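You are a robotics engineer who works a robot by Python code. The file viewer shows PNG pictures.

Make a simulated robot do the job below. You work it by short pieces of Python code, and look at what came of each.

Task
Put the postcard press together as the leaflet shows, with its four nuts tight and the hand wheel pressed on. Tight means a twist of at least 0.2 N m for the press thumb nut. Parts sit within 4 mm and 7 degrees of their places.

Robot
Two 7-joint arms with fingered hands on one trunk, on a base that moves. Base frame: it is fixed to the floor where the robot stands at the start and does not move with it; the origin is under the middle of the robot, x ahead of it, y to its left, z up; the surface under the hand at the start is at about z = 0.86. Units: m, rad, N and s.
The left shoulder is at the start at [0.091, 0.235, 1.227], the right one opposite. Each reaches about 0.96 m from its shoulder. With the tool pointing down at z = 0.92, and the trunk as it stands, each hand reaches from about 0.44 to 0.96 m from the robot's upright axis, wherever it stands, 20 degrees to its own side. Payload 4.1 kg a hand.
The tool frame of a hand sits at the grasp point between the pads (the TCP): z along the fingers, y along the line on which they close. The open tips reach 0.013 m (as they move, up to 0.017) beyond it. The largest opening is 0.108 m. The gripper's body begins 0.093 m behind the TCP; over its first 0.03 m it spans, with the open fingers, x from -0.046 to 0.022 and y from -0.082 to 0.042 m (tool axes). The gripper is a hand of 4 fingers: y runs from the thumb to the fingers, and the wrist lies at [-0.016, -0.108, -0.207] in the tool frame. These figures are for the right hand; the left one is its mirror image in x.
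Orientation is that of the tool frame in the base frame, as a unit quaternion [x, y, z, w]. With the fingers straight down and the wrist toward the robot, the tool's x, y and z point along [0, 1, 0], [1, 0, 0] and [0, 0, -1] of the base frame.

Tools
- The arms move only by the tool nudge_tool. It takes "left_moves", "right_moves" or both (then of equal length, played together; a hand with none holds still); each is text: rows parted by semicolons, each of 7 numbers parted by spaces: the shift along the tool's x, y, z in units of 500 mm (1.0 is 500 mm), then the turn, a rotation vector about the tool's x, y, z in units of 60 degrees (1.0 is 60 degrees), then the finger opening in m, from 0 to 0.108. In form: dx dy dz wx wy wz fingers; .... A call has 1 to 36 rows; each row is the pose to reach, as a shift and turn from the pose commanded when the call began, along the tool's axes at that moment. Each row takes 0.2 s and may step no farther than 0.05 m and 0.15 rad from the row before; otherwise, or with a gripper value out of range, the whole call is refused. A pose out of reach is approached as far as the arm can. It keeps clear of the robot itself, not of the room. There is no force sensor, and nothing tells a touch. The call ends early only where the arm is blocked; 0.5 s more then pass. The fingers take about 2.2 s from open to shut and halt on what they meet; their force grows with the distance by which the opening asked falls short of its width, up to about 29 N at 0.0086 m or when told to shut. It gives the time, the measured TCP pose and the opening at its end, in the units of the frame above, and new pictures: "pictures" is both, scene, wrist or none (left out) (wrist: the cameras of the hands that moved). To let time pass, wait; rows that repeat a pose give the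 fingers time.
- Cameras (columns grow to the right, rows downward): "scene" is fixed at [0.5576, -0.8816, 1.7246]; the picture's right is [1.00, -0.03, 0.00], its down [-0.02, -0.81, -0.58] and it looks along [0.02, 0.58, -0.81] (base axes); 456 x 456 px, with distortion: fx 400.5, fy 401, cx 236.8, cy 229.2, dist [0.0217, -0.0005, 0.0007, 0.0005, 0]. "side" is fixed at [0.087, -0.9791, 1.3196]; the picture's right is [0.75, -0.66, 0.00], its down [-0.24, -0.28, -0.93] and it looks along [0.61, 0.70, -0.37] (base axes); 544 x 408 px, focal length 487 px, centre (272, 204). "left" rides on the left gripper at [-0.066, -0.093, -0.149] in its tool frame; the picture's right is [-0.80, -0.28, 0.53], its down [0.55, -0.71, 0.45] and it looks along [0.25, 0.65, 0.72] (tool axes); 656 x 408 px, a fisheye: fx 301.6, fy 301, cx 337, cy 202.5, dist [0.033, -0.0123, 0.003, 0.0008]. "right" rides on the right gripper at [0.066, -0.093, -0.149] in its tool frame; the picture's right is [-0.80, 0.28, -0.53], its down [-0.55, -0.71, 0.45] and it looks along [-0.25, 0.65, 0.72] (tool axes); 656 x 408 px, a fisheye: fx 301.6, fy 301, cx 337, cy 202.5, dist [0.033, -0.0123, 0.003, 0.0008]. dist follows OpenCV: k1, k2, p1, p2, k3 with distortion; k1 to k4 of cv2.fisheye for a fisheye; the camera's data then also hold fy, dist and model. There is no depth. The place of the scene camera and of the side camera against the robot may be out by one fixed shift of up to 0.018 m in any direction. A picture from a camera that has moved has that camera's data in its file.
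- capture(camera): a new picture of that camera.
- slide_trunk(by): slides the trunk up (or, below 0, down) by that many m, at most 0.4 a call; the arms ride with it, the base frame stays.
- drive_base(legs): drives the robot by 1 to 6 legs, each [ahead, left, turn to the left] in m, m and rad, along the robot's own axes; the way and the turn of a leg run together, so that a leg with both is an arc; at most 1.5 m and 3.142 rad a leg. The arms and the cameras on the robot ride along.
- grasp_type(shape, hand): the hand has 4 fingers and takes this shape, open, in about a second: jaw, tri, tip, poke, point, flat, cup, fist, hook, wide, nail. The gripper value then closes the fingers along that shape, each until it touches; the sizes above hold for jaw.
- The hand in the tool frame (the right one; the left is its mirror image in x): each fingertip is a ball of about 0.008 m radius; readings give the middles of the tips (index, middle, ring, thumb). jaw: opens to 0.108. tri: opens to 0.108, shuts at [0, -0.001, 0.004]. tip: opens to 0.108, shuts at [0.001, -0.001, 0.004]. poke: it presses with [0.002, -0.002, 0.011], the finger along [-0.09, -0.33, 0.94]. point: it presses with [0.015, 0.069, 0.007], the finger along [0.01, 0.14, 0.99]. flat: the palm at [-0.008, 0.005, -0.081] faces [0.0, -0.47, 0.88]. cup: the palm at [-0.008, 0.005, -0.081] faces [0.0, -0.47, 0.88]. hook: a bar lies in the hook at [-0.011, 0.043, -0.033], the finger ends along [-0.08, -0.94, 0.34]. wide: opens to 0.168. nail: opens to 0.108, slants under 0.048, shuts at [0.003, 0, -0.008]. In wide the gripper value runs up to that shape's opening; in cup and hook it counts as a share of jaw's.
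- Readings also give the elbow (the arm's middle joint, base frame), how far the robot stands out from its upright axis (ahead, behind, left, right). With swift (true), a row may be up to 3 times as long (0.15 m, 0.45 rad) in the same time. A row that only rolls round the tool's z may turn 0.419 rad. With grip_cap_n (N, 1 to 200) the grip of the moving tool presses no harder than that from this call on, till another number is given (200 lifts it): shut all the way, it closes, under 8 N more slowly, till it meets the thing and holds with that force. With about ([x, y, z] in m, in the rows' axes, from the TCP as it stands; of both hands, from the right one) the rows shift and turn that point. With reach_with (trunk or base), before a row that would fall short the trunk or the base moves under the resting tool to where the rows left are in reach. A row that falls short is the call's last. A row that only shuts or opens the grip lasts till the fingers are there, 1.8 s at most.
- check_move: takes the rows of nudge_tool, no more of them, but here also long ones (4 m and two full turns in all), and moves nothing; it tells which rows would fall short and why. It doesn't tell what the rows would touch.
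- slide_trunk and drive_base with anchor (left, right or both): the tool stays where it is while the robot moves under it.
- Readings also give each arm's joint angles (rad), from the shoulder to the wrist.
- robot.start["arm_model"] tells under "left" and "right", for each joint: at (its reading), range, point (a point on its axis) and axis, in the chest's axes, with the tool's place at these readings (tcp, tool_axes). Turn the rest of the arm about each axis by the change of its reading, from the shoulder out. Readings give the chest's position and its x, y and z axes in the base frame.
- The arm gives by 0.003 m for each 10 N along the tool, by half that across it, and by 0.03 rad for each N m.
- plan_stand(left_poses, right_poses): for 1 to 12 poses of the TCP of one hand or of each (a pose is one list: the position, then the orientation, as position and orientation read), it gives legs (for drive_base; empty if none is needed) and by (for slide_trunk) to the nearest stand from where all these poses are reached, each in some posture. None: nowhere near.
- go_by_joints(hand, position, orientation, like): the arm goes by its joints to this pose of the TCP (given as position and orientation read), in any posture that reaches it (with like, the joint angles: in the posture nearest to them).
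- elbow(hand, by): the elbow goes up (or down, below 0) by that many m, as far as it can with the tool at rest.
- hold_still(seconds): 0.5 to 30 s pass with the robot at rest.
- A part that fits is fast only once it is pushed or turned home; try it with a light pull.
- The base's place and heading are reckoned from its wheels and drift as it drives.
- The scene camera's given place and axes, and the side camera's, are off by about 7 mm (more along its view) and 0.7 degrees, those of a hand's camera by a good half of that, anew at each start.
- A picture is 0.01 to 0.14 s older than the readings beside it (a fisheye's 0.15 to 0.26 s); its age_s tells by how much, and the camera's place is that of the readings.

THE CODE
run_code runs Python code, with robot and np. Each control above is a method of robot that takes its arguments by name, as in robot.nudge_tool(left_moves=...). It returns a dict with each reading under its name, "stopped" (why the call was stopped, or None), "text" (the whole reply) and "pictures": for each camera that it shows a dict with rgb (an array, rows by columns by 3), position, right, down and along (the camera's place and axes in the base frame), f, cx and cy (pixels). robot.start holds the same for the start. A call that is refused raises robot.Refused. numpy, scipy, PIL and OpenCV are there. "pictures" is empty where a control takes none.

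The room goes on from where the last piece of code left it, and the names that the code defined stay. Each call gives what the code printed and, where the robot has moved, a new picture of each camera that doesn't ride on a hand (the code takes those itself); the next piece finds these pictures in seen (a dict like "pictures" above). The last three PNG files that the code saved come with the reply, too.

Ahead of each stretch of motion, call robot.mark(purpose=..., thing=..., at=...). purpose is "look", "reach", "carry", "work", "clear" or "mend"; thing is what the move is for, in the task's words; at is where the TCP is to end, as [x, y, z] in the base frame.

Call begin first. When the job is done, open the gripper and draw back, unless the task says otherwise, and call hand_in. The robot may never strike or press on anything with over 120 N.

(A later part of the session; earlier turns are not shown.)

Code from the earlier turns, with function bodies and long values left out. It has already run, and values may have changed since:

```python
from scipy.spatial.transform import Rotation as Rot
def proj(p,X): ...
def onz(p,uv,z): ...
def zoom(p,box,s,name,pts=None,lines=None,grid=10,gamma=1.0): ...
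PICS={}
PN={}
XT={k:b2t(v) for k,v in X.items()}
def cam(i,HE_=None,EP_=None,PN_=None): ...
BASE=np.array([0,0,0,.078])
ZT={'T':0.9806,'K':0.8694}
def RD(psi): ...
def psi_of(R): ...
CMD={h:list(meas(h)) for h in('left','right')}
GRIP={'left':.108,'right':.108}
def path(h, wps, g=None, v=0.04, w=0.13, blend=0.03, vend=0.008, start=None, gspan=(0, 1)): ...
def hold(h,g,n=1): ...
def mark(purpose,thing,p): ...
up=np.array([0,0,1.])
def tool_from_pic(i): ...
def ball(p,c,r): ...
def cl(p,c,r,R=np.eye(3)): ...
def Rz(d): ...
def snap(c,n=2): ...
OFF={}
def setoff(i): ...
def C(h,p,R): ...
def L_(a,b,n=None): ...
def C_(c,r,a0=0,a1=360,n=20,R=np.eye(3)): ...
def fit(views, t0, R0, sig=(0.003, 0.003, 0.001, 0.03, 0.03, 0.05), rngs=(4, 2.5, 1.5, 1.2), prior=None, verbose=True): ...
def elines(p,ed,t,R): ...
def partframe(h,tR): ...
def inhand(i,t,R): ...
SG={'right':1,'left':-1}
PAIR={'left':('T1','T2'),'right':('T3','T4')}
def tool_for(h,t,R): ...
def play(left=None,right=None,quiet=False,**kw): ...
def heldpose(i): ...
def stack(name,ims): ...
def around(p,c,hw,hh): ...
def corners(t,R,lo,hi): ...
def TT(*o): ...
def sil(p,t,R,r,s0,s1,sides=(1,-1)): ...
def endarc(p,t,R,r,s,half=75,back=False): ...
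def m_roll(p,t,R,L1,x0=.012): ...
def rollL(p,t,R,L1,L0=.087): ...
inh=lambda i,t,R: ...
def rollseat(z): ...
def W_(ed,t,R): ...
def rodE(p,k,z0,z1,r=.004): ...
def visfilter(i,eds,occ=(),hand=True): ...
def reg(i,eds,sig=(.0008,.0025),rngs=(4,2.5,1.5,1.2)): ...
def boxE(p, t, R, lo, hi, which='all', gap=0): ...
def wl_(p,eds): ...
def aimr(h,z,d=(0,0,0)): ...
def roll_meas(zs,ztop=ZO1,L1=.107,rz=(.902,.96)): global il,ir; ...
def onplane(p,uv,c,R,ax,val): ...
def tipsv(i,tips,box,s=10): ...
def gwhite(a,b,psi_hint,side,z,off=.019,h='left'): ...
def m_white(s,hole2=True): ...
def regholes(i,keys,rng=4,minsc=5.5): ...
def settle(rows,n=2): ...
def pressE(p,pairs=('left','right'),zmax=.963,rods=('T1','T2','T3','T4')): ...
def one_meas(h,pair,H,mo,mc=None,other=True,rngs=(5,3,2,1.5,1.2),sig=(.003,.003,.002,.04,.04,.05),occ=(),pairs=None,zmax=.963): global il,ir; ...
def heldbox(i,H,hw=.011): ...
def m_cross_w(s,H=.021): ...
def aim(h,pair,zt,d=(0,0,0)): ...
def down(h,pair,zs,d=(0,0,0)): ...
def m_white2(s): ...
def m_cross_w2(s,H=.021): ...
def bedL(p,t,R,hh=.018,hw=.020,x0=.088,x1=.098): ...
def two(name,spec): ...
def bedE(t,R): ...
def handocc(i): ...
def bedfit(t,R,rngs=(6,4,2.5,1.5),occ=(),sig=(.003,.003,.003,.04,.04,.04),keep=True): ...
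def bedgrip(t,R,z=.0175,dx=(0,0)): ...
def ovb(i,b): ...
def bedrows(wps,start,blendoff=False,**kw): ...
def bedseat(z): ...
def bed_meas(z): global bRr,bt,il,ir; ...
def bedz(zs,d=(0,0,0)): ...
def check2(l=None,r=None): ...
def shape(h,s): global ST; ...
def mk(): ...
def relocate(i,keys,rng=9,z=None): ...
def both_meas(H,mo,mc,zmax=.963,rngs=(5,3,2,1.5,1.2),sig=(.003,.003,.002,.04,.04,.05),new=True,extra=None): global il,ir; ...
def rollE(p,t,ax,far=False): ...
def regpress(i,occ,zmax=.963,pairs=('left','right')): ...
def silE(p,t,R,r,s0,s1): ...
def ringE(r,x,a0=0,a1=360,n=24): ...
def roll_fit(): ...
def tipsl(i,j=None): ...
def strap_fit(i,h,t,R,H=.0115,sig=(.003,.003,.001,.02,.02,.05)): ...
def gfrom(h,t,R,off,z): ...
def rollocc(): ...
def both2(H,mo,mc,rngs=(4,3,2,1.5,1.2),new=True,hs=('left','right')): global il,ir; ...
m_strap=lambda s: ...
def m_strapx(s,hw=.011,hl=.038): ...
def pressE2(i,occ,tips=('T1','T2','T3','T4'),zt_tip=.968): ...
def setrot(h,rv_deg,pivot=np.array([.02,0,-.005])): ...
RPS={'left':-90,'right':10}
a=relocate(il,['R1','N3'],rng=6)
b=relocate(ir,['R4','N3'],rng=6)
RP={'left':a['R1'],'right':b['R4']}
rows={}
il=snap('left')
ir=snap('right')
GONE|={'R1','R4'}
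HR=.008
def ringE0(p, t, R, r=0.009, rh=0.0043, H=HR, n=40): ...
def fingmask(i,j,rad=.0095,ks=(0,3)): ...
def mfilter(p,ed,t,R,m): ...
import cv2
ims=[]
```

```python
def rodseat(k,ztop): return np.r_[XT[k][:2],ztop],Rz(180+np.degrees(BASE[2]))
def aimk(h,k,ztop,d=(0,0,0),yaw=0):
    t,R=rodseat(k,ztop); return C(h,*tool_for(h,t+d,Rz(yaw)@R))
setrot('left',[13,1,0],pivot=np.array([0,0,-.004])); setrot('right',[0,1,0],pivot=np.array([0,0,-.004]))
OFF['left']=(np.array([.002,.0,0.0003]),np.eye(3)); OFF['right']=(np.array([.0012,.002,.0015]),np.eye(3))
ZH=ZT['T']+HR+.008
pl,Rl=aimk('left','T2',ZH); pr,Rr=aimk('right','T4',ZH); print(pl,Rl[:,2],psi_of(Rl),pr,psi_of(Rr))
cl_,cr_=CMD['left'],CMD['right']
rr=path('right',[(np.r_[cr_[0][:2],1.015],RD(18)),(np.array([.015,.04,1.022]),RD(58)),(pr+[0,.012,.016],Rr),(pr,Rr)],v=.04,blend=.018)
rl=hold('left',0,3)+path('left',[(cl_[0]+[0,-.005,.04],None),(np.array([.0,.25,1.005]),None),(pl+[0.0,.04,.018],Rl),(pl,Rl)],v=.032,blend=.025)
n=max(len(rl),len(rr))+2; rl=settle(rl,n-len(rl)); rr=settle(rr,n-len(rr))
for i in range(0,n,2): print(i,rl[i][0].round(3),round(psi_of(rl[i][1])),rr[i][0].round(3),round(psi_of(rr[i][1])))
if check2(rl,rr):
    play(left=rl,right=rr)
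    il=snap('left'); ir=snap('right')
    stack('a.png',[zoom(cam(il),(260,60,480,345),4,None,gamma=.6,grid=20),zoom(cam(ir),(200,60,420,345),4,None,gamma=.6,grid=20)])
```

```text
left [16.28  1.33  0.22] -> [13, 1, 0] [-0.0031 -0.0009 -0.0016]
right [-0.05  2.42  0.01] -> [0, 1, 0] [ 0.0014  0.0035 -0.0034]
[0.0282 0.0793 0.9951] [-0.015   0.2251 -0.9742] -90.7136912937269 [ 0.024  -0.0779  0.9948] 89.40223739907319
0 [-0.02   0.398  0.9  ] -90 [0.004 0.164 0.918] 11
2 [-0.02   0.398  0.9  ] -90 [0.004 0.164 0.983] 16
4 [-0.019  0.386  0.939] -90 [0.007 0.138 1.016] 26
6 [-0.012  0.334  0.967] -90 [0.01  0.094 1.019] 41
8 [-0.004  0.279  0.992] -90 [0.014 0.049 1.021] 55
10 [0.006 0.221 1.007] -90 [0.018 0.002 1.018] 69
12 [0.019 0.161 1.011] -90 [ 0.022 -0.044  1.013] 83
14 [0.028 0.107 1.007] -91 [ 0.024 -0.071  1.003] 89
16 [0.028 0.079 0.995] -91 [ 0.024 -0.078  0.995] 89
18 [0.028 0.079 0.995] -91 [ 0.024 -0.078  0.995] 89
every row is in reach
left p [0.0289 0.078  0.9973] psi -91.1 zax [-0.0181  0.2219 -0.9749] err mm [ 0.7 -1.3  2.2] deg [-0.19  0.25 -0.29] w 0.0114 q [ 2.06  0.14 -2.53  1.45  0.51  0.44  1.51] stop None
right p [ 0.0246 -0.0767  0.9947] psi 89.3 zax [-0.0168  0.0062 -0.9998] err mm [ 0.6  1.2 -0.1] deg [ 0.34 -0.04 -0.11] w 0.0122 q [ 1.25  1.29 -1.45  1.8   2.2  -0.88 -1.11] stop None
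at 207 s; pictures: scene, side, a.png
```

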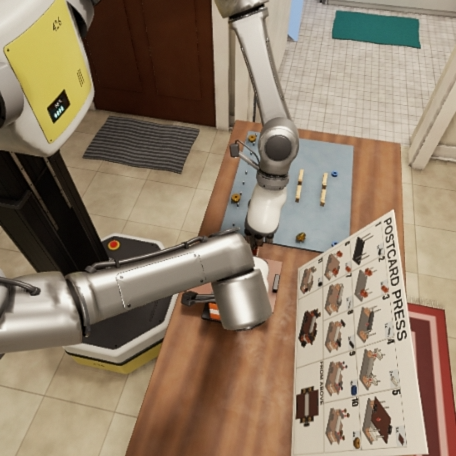

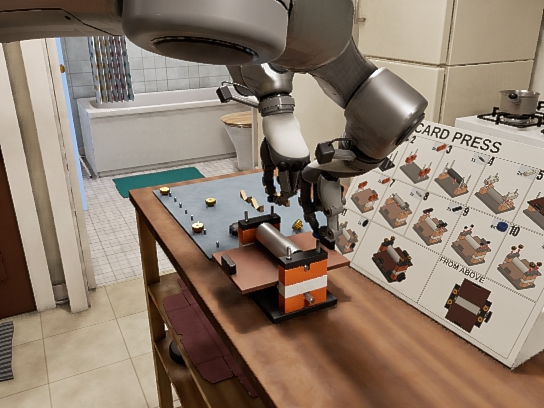

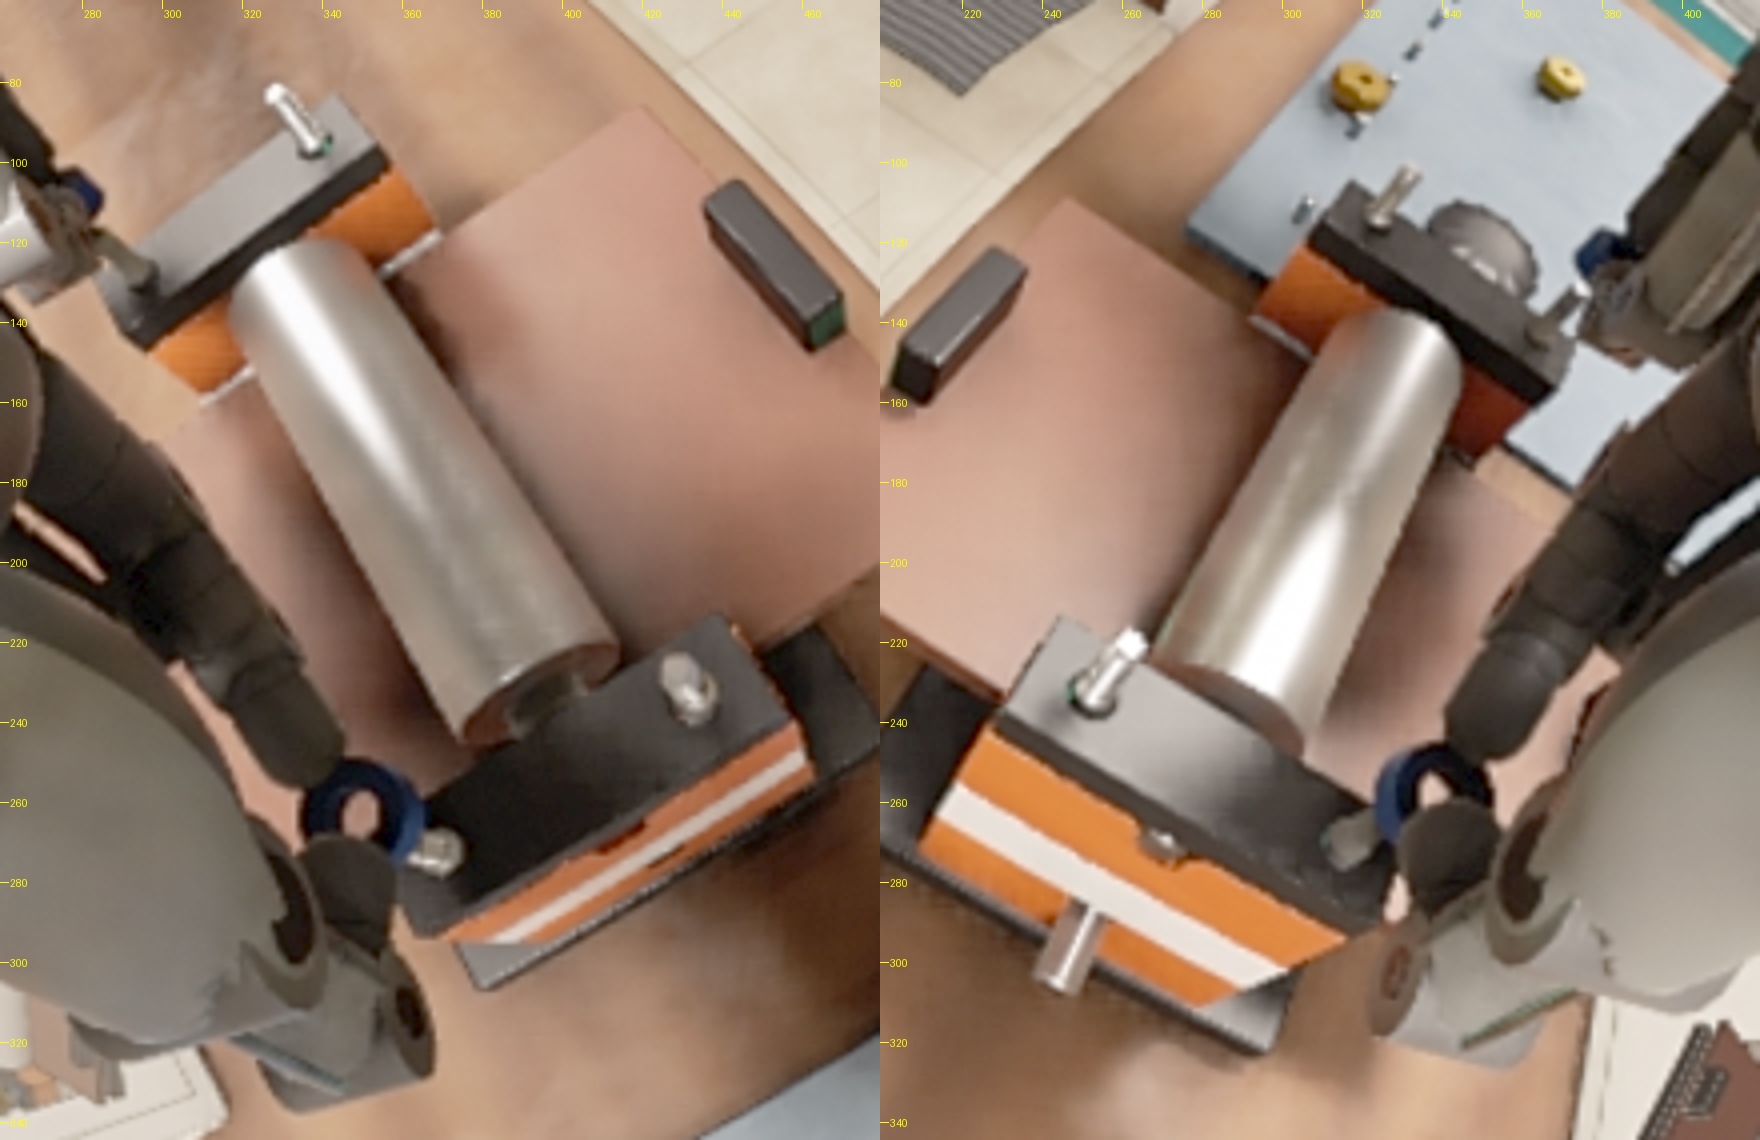

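```python
def handocc2(j):
    tp,tR=tool_from_pic(j); return corners(tp,tR,[-.012,-.04,-.14],[.012,.04,.006])
def reg2(new=False,tips=('T1','T2','T3','T4')):
    global il,ir
    if new: il=snap('left'); ir=snap('right')
    PN.pop(il,None); PN.pop(ir,None); out={}
    for i,j in((il,ir),(ir,il)):
        tp,tR=tool_from_pic(i); own=corners(tp,tR,[-.012,-.03,-.012],[.012,.03,.006])
        eds=pressE2(i,[handocc2(j),own],tips=tips); reg(i,eds); setoff(i); out[i]=eds
    return out
def ringl(p,t,R,r=.009,rh=.0043,H=HR): return [cl(p,t,r,R),cl(p,t,rh,R),cl(p,t-R[:,2]*H,r,R)]
def show4(fl,s=13,w=17,extra=None):
    ims=[]
    for h,i,j in(('left',il,ir),('right',ir,il)):
        t,R=heldpose(i)
        for n,k in enumerate((i,j)):
            p=cam(k); ww=w*2 if n==0 else w; ims.append(zoom(p,around(p,t-up*.008,ww,int(ww*1.3)),s if n else s/2,None,lines=fl(p,t,R)+[cl(p,XT[q],.00275) for q in('T1','T2','T3','T4')],gamma=.5,grid=10))
    stack('a.png',ims)
eds=reg2(); show4(ringl)
stack('b.png',[zoom(cam(il),(260,60,480,345),4,None,gamma=.6,grid=20,lines=wl_(cam(il),eds[il])),zoom(cam(ir),(200,60,420,345),4,None,gamma=.6,grid=20,lines=wl_(cam(ir),eds[ir]))])
```

```text
reg le59 [-0.79 -0.53  2.14  1.29 -1.78  0.4 ] [-0.1, -0.5, 0.6, 0.0, 0.1, 0.2, 0.0, 0.0, 0.1, 0.2, -0.2, -0.25, None, -0.1, 1.1, 0.0, -0.1, 0.0, 0.0, -0.1, 1.5, -0.3, 0.9, 0.8, 0.8, 1.1, -0.8, -0.1]
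le59 true [0.0273 0.0764 0.9943] cmd-true mm [0.9 3.  0.8] deg(tool) [ 0.28  0.33 -0.44]
reg ri52 [ 0.45  1.34  0.11  0.5   0.97 -1.55] [0.0, 0.15, 0.2, 0.1, 0.2, -0.5, -0.9, -0.7, 0.0, 0.0, -0.15, 0.1, 0.3, 0.0, -0.2, 0.6, -0.5, -0.4, -0.2, 0.0, 0.8, 0.9, 1.05, 1.1, -0.9, 1.6]
ri52 true [ 0.0248 -0.0808  0.9935] cmd-true mm [-0.9  2.9  1.2] deg(tool) [ 0.21 -0.03 -0.19]
at 207 s; pictures: a.png, b.png
```

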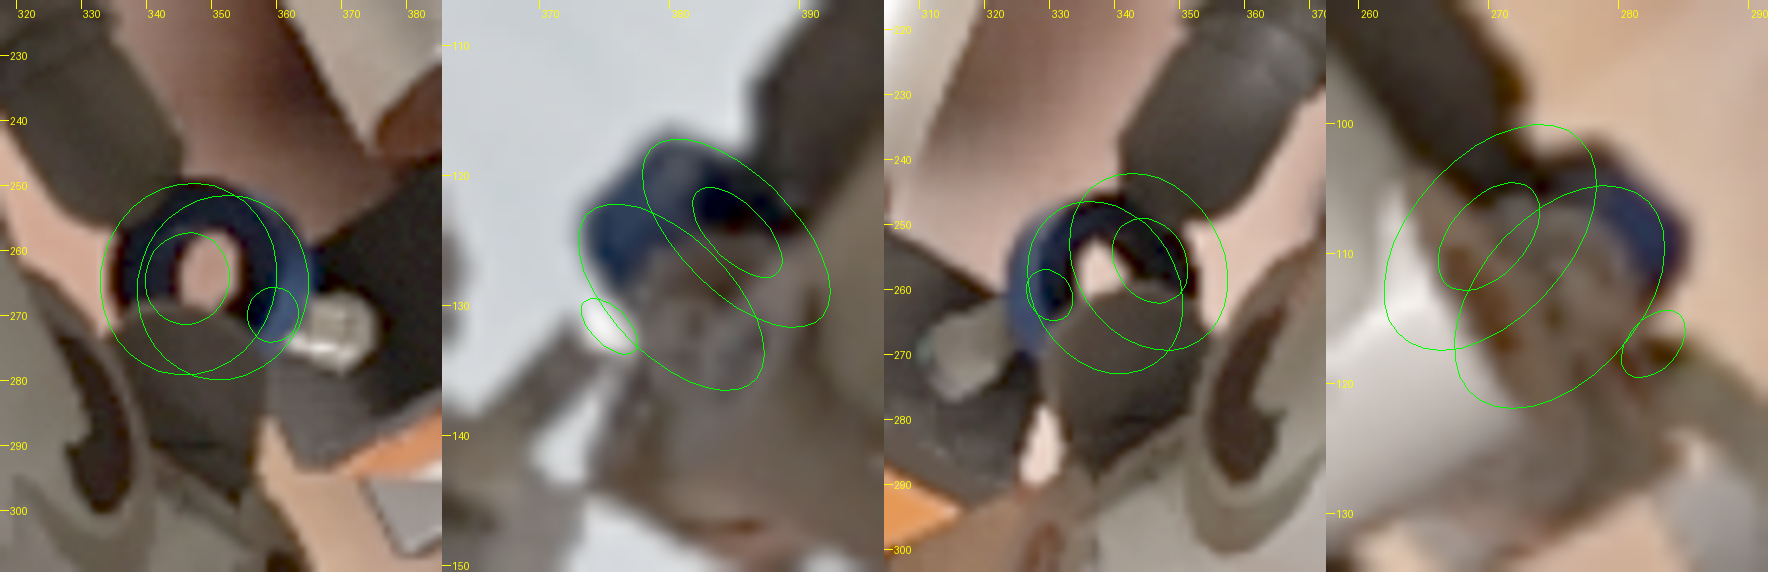

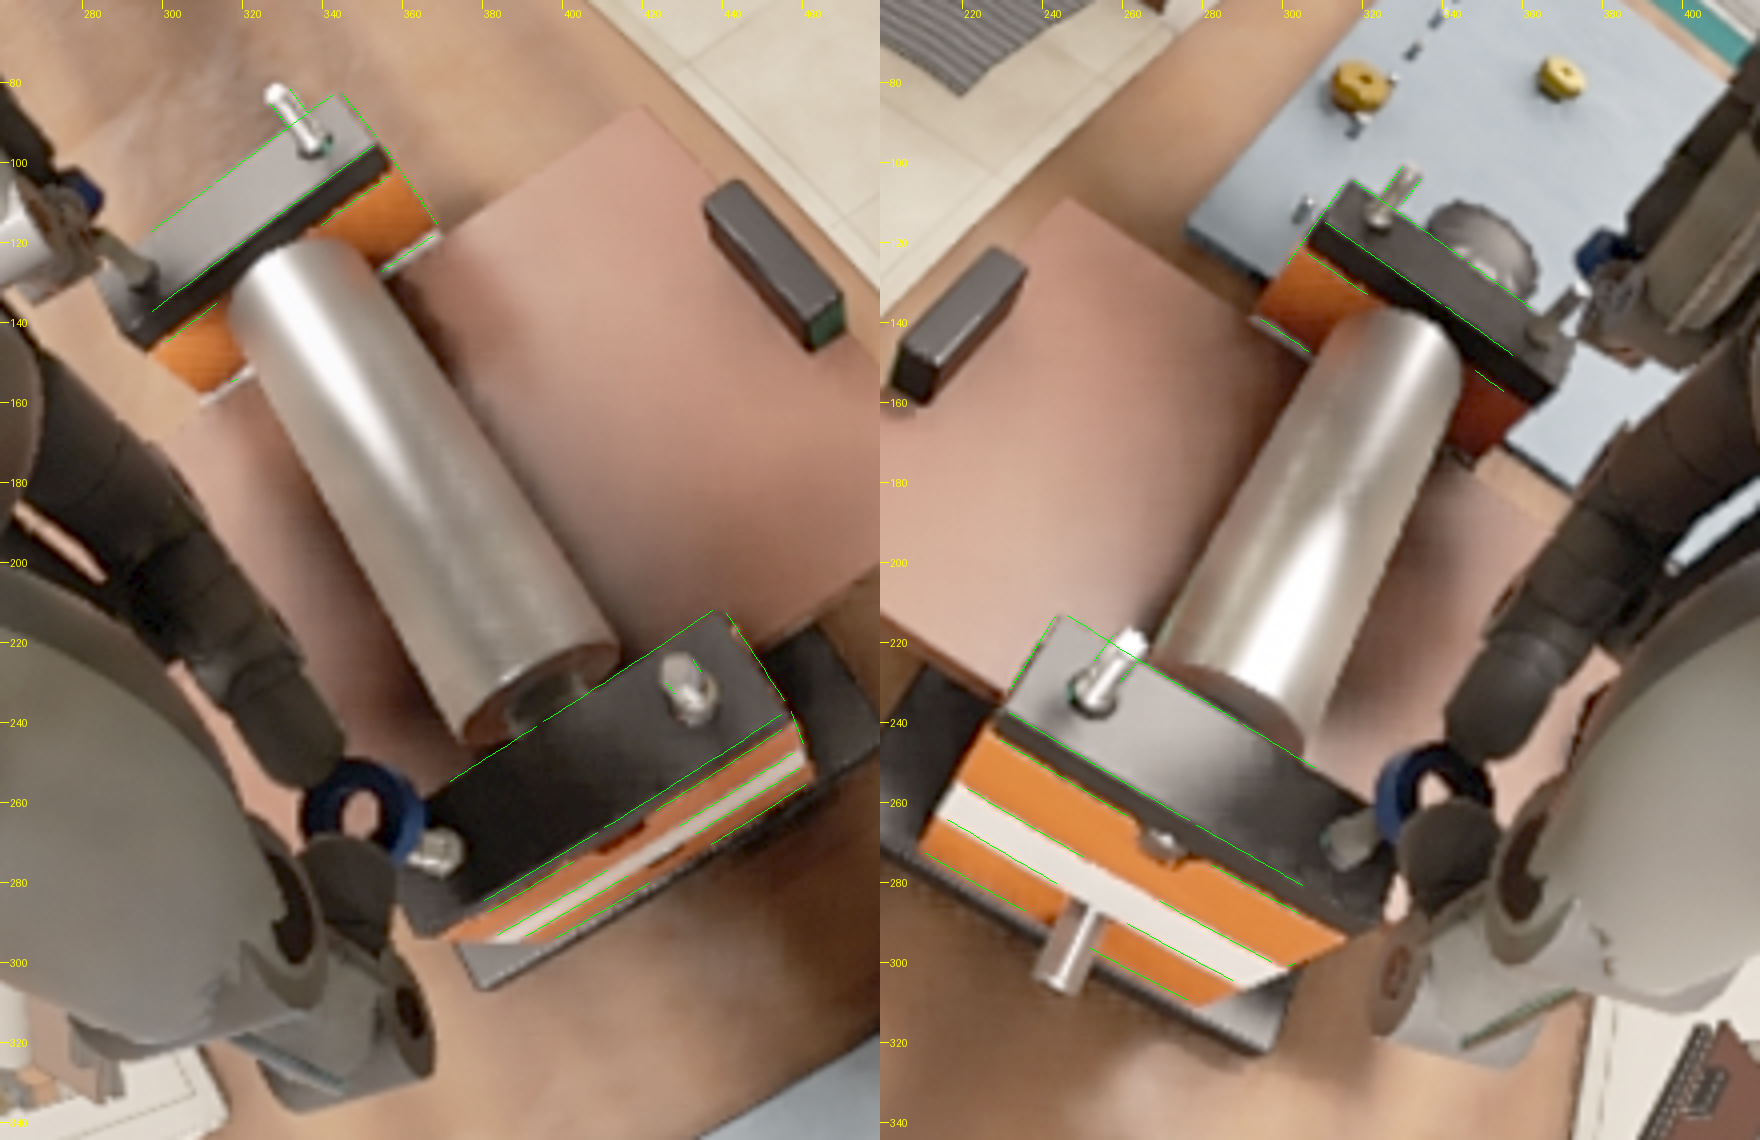

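```python
def crossE(p,t,R,r,H,zt=0,top=(-70,60),bot=(-25,15)):
    c=R.T@(p['position']-t); a0=np.degrees(np.arctan2(c[1],c[0])); s=-np.sign(a0)  # side towards +x
    asil=a0+s*90; w=np.array([np.cos(np.radians(asil)),np.sin(np.radians(asil)),0])
    return [L_(w*r+[0,0,zt-.001],w*r+[0,0,zt-H+.001]),C_([0,0,zt],r,asil+s*top[1],asil,8) ,C_([0,0,zt-H],r,asil,asil-s*45,6)]
def ringfit(h,uv=None,rot=None):
    i,j=(il,ir) if h=='left' else (ir,il); p=cam(i); q=cam(j); t,R=heldpose(i); tp,tR=tool_from_pic(i)
    if uv is not None: t=np.ravel(onz(p,np.array(uv,float),t[2]))
    if rot is not None: R=partframe(h,tR)@Rot.from_rotvec(np.radians(rot)).as_matrix()
    for it in range(3):
        ed=mfilter(p,ringE0(p,t,R,r=.0088),t,R,fingmask(i,i,.009)); ec=crossE(q,t,R,.0088,HR)
        t,R=fit([(p,ed),(q,ec)],t,R,sig=(.002,.002,.002,.12,.12,.001),rngs=(2.5,1.5,1.2) if it<2 else (1.2,),verbose=it==2)
    inhand(i,t,R); k=min(PAIR[h],key=lambda k:np.linalg.norm(XT[k][:2]-t[:2]))
    print(h,k,'bottom - tip mm',((t-R[:,2]*HR-XT[k])*1000).round(1),'tilt',np.degrees(R[:2,2]).round(1))
ringfit('left'); ringfit('right',uv=(339.5,259),rot=[-12,0,0]); show4(lambda p,t,R:ringl(p,t,R,.0088))
```

```text
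fit t [0.0234 0.0767 0.9964] d mm [-0.  0. -0.] rot deg [ 0.14 -0.19 -0.  ] med 0.2 n 62 sd [0.11 0.15 0.26 2.04 1.36 0.06]
in tool [-4.  -0.7 -1.9] rot [14.34  2.51  0.14]
left T2 bottom - tip mm [ 0.4 -3.4  7.7] tilt [-1.1  1.6]
fit t [ 0.0217 -0.0806  0.9965] d mm [ 0. -0.  0.] rot deg [-0.11 -0.26  0.  ] med 0.22 n 52 sd [0.14 0.23 0.27 1.99 1.32 0.06]
in tool [ 3.2  0.1 -2.9] rot [-11.84  -0.05  -0.01]
right T4 bottom - tip mm [ 0.1 -2.6  8. ] tilt [  0.9 -12. ]
at 207 s; pictures: a.png
```

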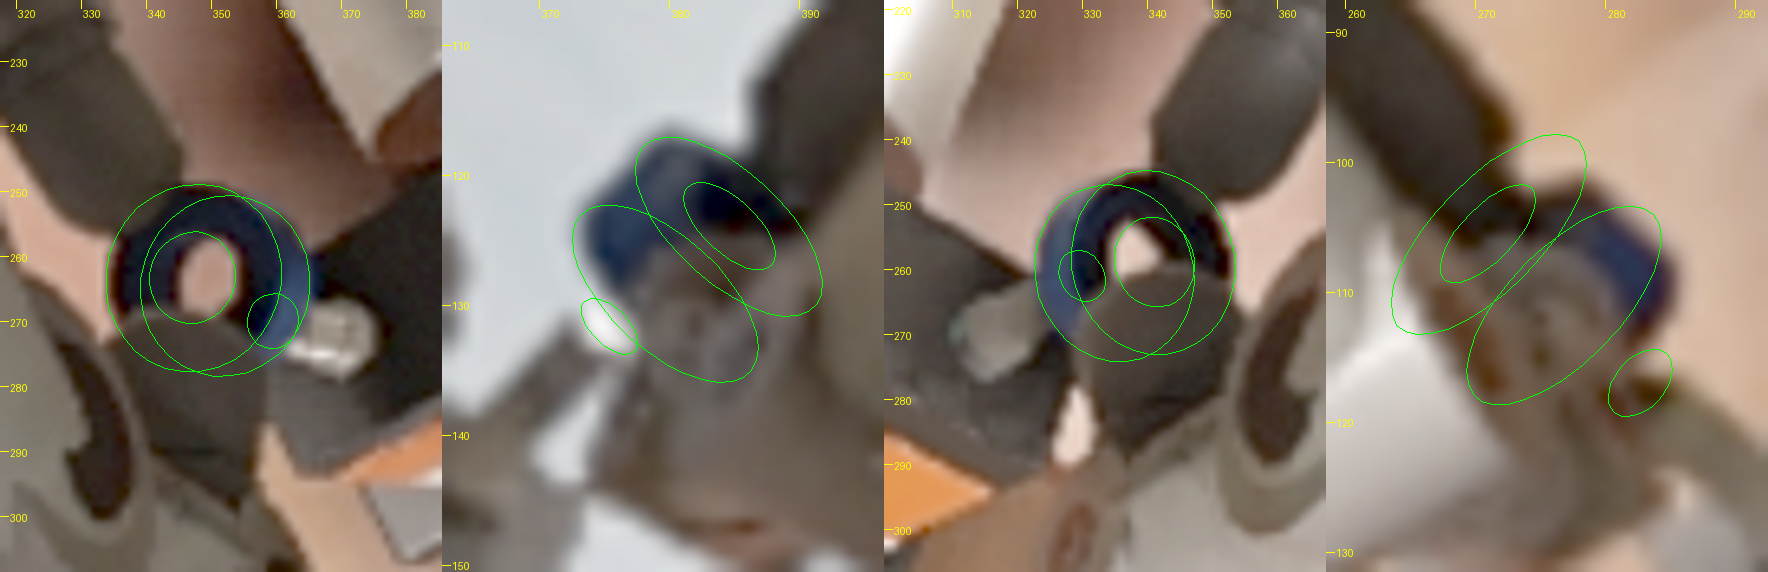

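```python
t,R=heldpose(ir); d=t-cam(ir)['position']; d/=np.linalg.norm(d); inh(ir,t+d*.0035,R)
ringfit('right'); show4(lambda p,t,R:ringl(p,t,R,.0088))
```

```text
fit t [ 0.0227 -0.0789  0.9937] d mm [-0. -0.  0.] rot deg [ 0.08 -0.12  0.  ] med 0.14 n 61 sd [0.12 0.19 0.21 1.96 1.28 0.06]
in tool [ 2.1  1.9 -0.2] rot [-13.11   0.54   0.08]
right T4 bottom - tip mm [ 1.2 -0.7  5.3] tilt [  0.3 -13.2]
at 207 s; pictures: a.png
```

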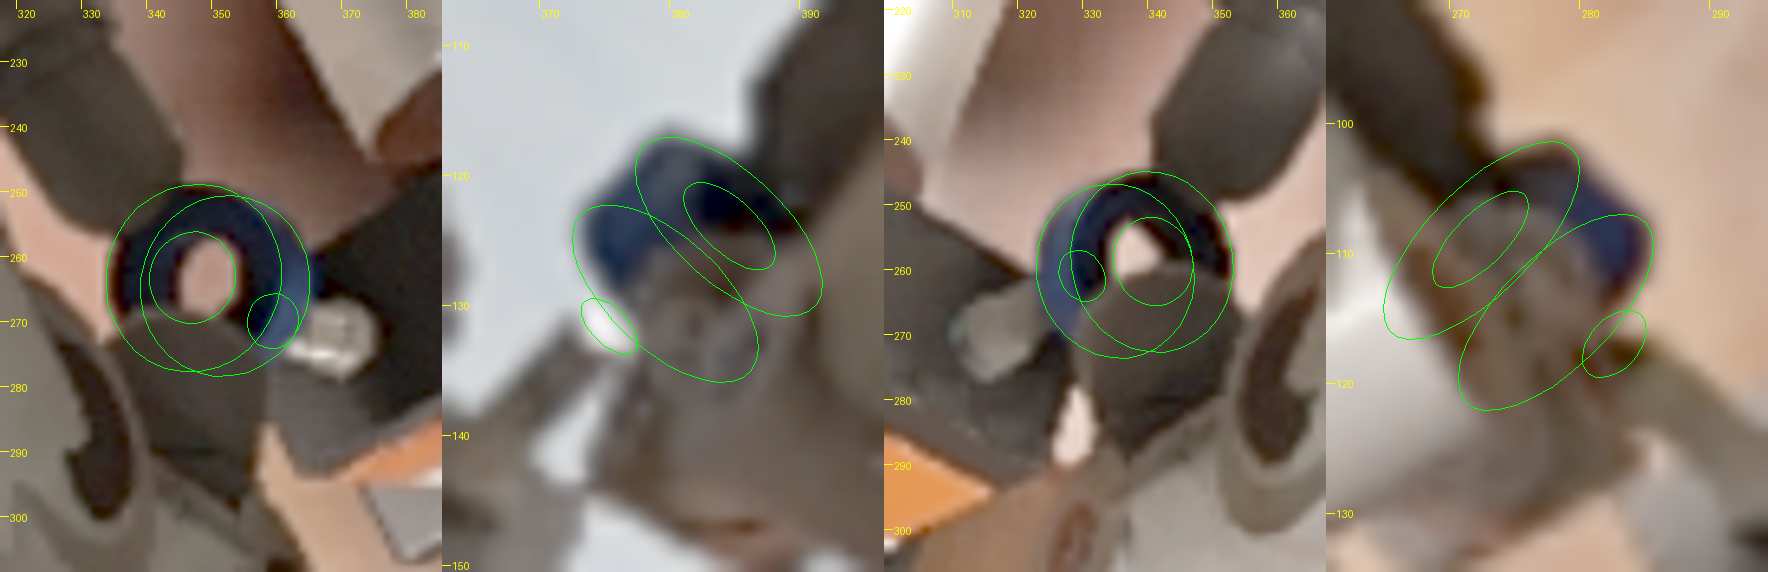

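```python
setrot('left',[12.5,1.5,0],pivot=np.array([0,0,-.007])); setrot('right',[-9,0.3,0],pivot=np.array([0,0,-.007]))
z0=ZT['T']+HR
def rowsk(h,k,zz,d=(0,0,0),yaw=0): return [(*aimk(h,k,z,d,yaw),GRIP[h]) for z in zz]
rl=rowsk('left','T2',[z0+.006,z0+.005,z0+.004,z0+.002,z0-.001,z0-.004,z0-.006,z0-.006])
rr=rowsk('right','T4',[z0+.005,z0+.005,z0+.004,z0+.002,z0-.001,z0-.004,z0-.006,z0-.006])
def lerp(a,b,f): return (a[0]+(b[0]-a[0])*f,a[1]@Rot.from_rotvec(Rot.from_matrix(a[1].T@b[1]).as_rotvec()*f).as_matrix(),b[2])
rr[0]=lerp(CMD['right'],rr[0],.55)
if check2(rl,rr):
    play(left=rl,right=rr)
    eds=reg2(True); ringfit('left'); ringfit('right'); show4(lambda p,t,R:ringl(p,t,R,.0088))
```

```text
left [14.34  2.51  0.14] -> [12.5, 1.5, 0] [-0.0038 -0.0005 -0.0019]
right [-13.11   0.54   0.08] -> [-9, 0.3, 0] [ 0.0021  0.0023 -0.0003]
every row is in reach
left p [0.028  0.0825 0.9837] psi -90.7 zax [-0.0209  0.2237 -0.9744] err mm [ 0.2 -0.3  2.3] deg [ 0.13  0.26 -0.35] w 0.0115 q [ 1.98  0.19 -2.45  1.4   0.24  0.42  1.7 ] stop None
right p [ 0.0229 -0.0752  0.9844] psi 89.7 zax [-0.004  -0.1589 -0.9873] err mm [0.2 0.6 0.4] deg [ 0.07 -0.11  0.12] w 0.0076 q [ 1.34  1.26 -1.58  1.88  1.98 -0.84 -0.91] stop None
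reg le60 [-0.28  0.69  0.28  1.21 -0.66  2.44] [0.1, -0.45, 0.7, 0.0, 0.9, 0.2, -0.1, 0.2, 0.1, 0.1, -0.15, -0.4, 0.2, -0.2, 1.3, -0.1, -0.1, 0.0, 0.0, -0.1, 1.4, -0.3, 0.5, 0.65, 1.2, 0.8, -0.9, 1.5]
le60 true [0.0272 0.0816 0.9818] cmd-true mm [ 0.6  1.1 -0.4] deg(tool) [-0.08  0.2  -0.33]
reg ri53 [-0.61  0.5   0.35  1.96 -0.46 -0.94] [0.1, 0.1, -0.2, -0.1, 0.1, -0.3, -0.8, -0.8, -0.1, 0.2, -0.2, 0.0, 0.35, 0.3, 0.0, -0.4, -0.3, -0.1, 0.0, 0.8, 0.8, 1.6, 1.25, 0.45, 1.4]
ri53 true [ 0.0224 -0.077   0.9822] cmd-true mm [0.3 1.2 1.8] deg(tool) [ 0.19 -0.04  0.09]
fit t [0.0232 0.0819 0.9838] d mm [ 0.  0. -0.] rot deg [0.18 0.01 0.  ] med 0.19 n 59 sd [0.12 0.16 0.25 1.85 1.31 0.06]
in tool [-4.  -0.6 -1.8] rot [16.85  0.46 -0.15]
left T2 bottom - tip mm [-0.   1.4 -4.9] tilt [0.9 4. ]
fit t [ 0.0214 -0.0756  0.9809] d mm [ 0.  -0.4  0.1] rot deg [2.96 0.33 0.  ] med 0.21 n 23 sd [0.22 0.3  0.42 2.68 2.24 0.06]
in tool [1.  1.6 1. ] rot [-20.93   3.54  -0.41]
right T4 bottom - tip mm [ 0.4  2.4 -7.5] tilt [ -3.3 -11.8]
at 209 s; pictures: scene, side, a.png
```

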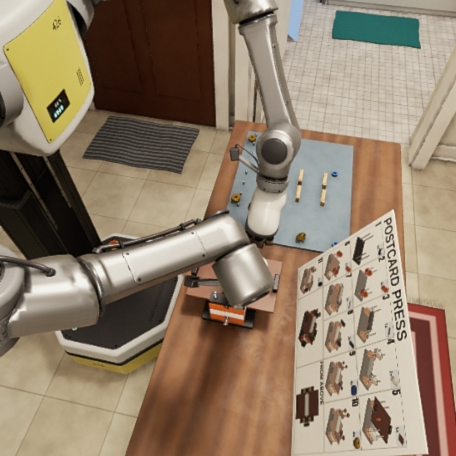

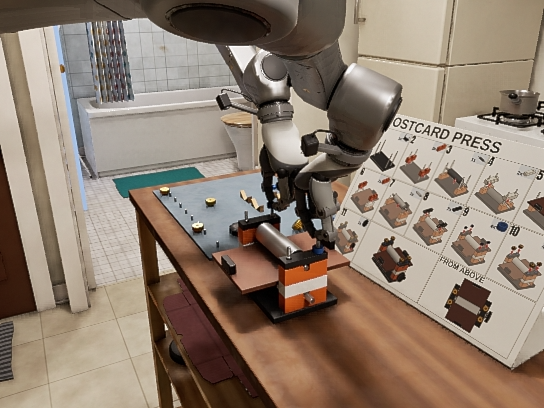

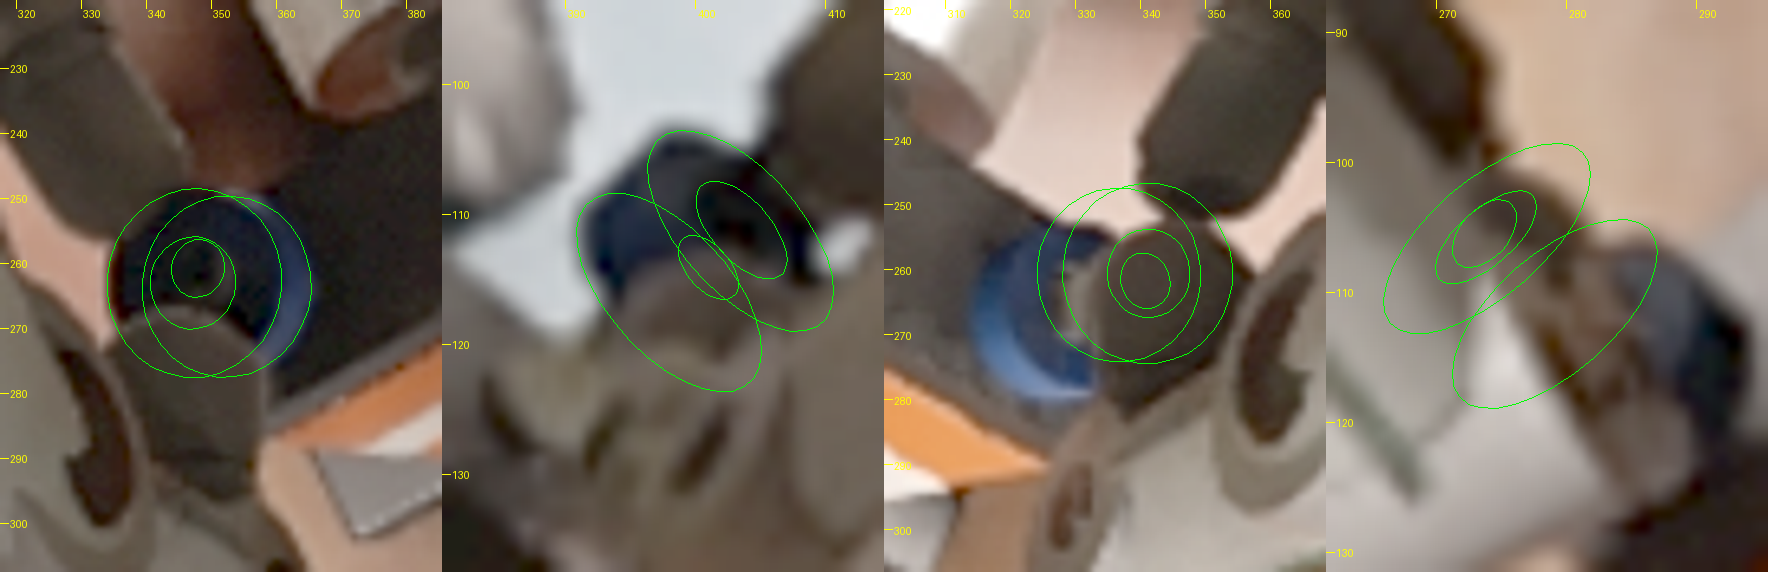

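```python
setrot('left',[13,1,0],pivot=np.array([0,0,-.005]))
rl=rowsk('left','T2',[z0-.008,z0-.011,z0-.0135],(0,.0003,0)); pL,RL,_=rl[-1]
rl+=[(pL,RL,.026)]+[(pL+up*z,RL,.028) for z in(.003,.014,.028,.036)]
pR,RR=CMD['right']
rr=[(pR,RR,g) for g in(.016,.024,.028,.028)]+[(pR+up*z,RR,.028) for z in(.003,.011,.020,.026)]
mark('clear','blue rings',pL+up*.036)
play(left=rl,right=rr,grip_cap_n=200)
il=snap('left'); ir=snap('right')
stack('a.png',[zoom(cam(il),(260,60,480,345),4,None,gamma=.6,grid=20),zoom(cam(ir),(200,60,420,345),4,None,gamma=.6,grid=20)])
```

```text
left [16.85  0.46 -0.15] -> [13, 1, 0] [-0.0041 -0.0003 -0.0019]
left p [0.0273 0.0805 1.0108] psi -90.6 zax [-0.0113  0.2248 -0.9743] err mm [-0.5 -0.9  2. ] deg [ 0.06  0.03 -0.17] w 0.027 q [ 2.    0.23 -2.39  1.39  0.08  0.46  1.85] stop None
right p [ 0.0226 -0.0752  1.0079] psi 89.7 zax [-0.004  -0.1589 -0.9873] err mm [-0.1  0.6 -2.1] deg [ 0.07 -0.11  0.12] w 0.0277 q [ 1.37  1.29 -1.56  1.9   2.   -0.88 -0.89] stop None
at 212 s; pictures: scene, side, a.png
```

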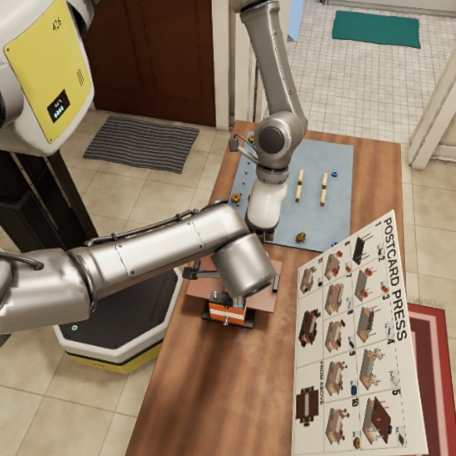

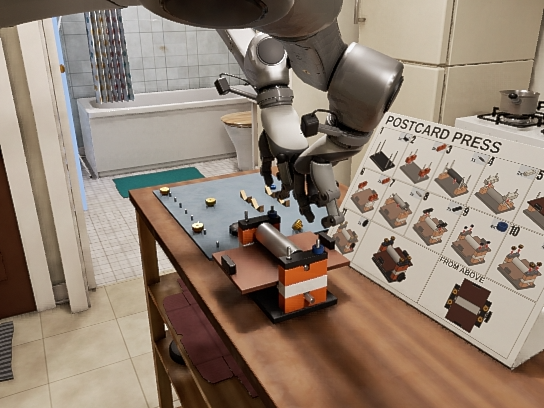

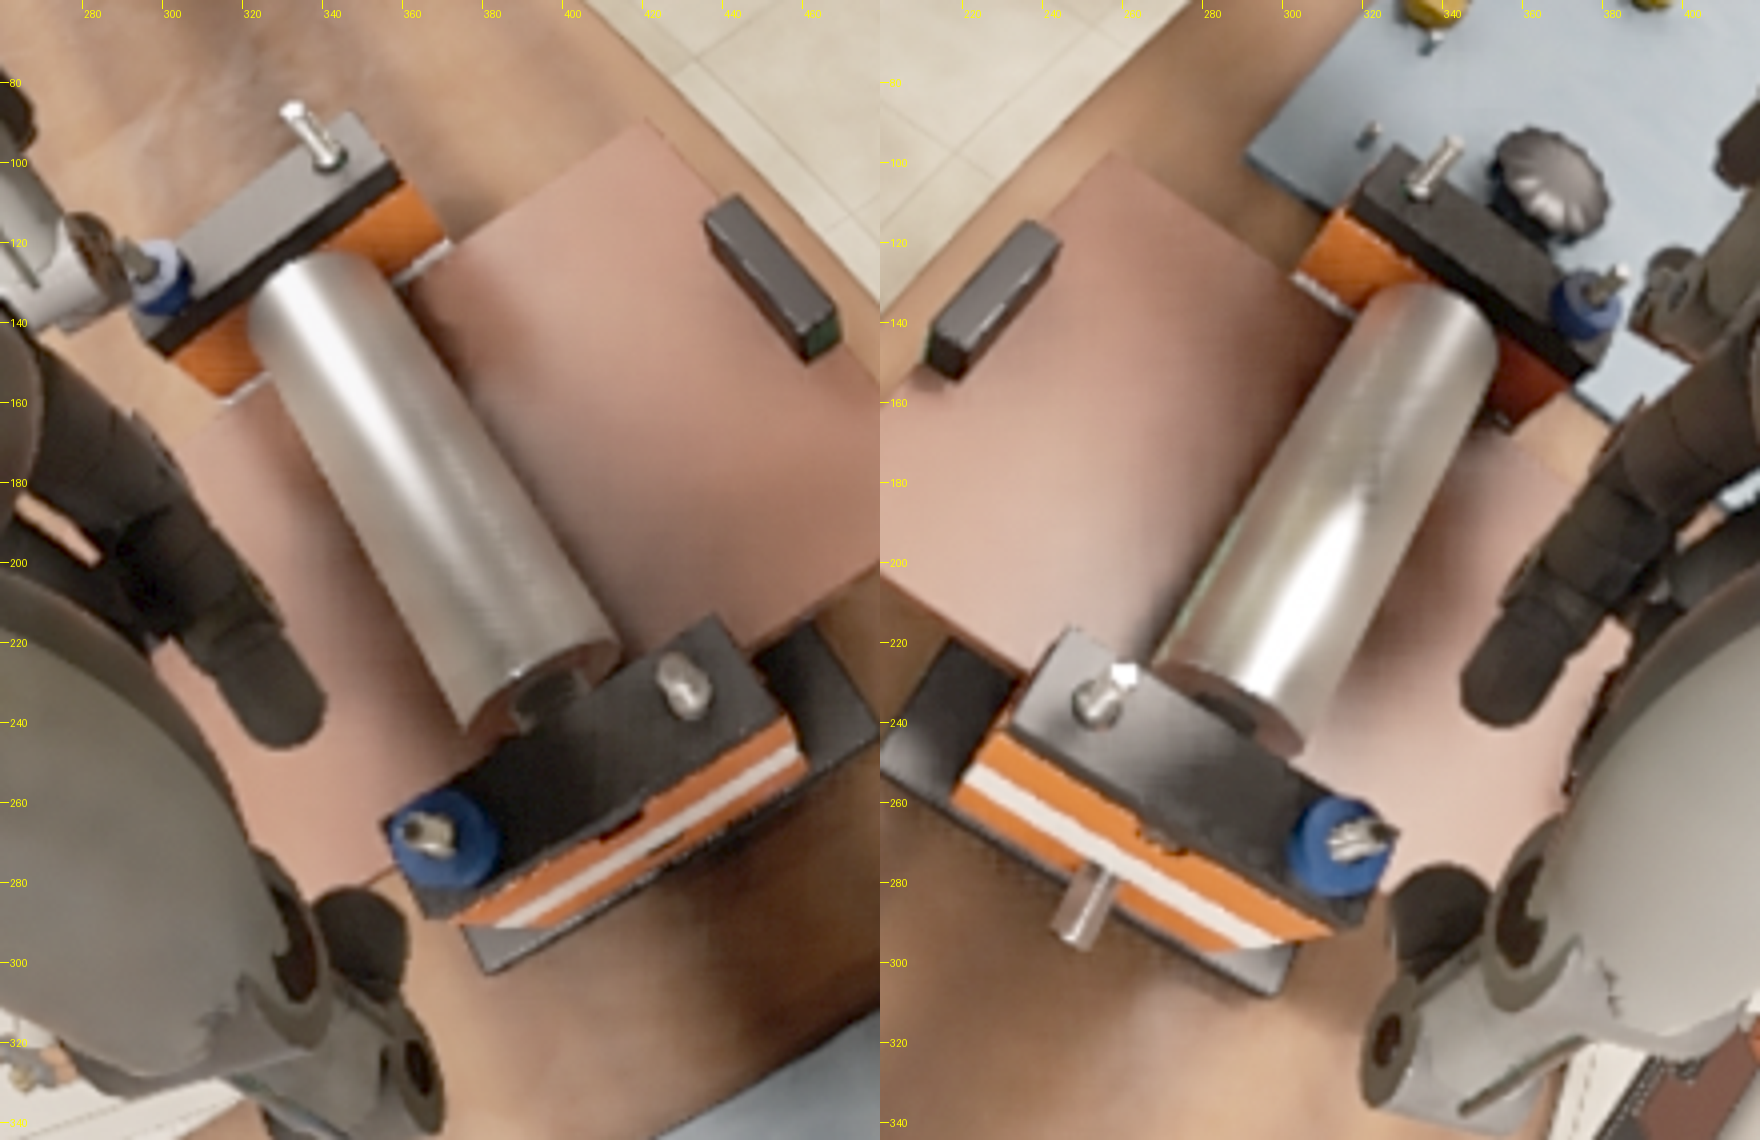

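```python
RINGS=['T2','T4']
def Rx(d): return Rot.from_rotvec([np.radians(d),0,0]).as_matrix()
RPS={'left':RD(-75)@Rx(-3),'right':RD(0)@Rx(-3)}
pR2=np.r_[XT['R2'][:2],.892]; pR3=np.r_[XT['R3'][:2],.892]+[.001,-.001,0]
rl=path('left',[(np.array([.08,.2,1.015]),None),(pR2+[-.01,-.02,.06],RPS['left']),(pR2+[0,0,.025],None),(pR2,None)],v=.042,blend=.02)
rr=hold('right',GRIP['right'],3)+path('right',[(np.array([.07,.06,1.025]),RD(45)),(np.array([.17,.178,1.01]),RPS['right']),(pR3+[0,0,.05],None),(pR3,None)],v=.04,blend=.025)
n=max(len(rl),len(rr))+2; rl=settle(rl,n-len(rl)); rr=settle(rr,n-len(rr))
for i in range(0,n,2): print(i,rl[i][0].round(3),round(psi_of(rl[i][1])),rr[i][0].round(3),round(psi_of(rr[i][1])))
if check2(rl,rr):
    mark('reach','blue rings',np.r_[XT['R2'][:2],.868]); play(left=rl,right=rr)
    il=snap('left'); ir=snap('right'); print(PICS[il]['tips'][[0,3]],PICS[ir]['tips'][[0,3]])
    a=relocate(il,['R2'],rng=9); b=relocate(ir,['R3'],rng=9); setoff(il); setoff(ir)
    stack('a.png',[zoom(cam(i),around(cam(i),o[k],55,65),8,None,lines=ringl(cam(i),o[k],np.eye(3),.0088)+tipsl(i),gamma=.6,grid=20) for i,o,k in((il,a,'R2'),(ir,b,'R3'))])
    stack('b.png',[zoom(cam(i),(0,0,656,408),1.4,None,grid=50) for i in (il,ir)])
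```

```text
0 [0.035 0.097 1.01 ] -90 [ 0.023 -0.076  1.01 ] 90
2 [0.061 0.157 1.013] -90 [ 0.023 -0.076  1.01 ] 90
4 [0.095 0.227 1.007] -88 [ 0.031 -0.051  1.013] 81
6 [0.134 0.295 0.987] -83 [ 0.046 -0.009  1.017] 68
8 [0.172 0.362 0.967] -79 [0.061 0.033 1.022] 54
10 [0.203 0.418 0.941] -75 [0.081 0.074 1.023] 40
12 [0.21  0.432 0.903] -75 [0.113 0.111 1.019] 26
14 [0.21  0.432 0.892] -75 [0.144 0.148 1.014] 12
16 [0.21  0.432 0.892] -75 [0.179 0.177 0.999] 0
18 [0.21  0.432 0.892] -75 [0.223 0.177 0.945] 0
20 [0.21  0.432 0.892] -75 [0.228 0.177 0.903] 0
22 [0.21  0.432 0.892] -75 [0.228 0.177 0.892] 0
every row is in reach
left p [0.2104 0.4299 0.8928] psi -75.3 zax [ 0.0087 -0.0514 -0.9986] err mm [ 0.3 -2.3  0.8] deg [-0.04  0.26 -0.33] w 0.027 q [ 1.3   0.67 -2.11  0.72  0.05  0.86  1.32] stop None
right p [0.2294 0.1763 0.893 ] psi -0.0 zax [ 0.0509  0.0031 -0.9987] err mm [ 1.1 -0.6  1. ] deg [ 0.18  0.08 -0.02] w 0.0277 q [ 1.19  0.46 -1.54  1.29  0.57 -0.96  1.5 ] stop None
[[-0.0018  0.0212 -0.0066]
 [-0.0001 -0.0228 -0.0089]] [[ 0.0014  0.0219 -0.0068]
 [-0.0003 -0.0223 -0.0095]]
R2 [0.2115 0.4288 0.8728] d mm [ 1.4 -3.4  0. ] sc 7.9
R3 [0.2272 0.1754 0.8728] d mm [-0.1 -2.6  0. ] sc 11.6
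le62 true [0.2105 0.4296 0.8923] cmd-true mm [-0.4  2.5 -0.3] deg(tool) [-0.07  0.41 -0.28]
ri55 true [0.2289 0.1763 0.8924] cmd-true mm [-0.6  0.7 -0.4] deg(tool) [-0.03 -0.36 -0.18]
at 217 s; pictures: scene, side, a.png, b.png
```

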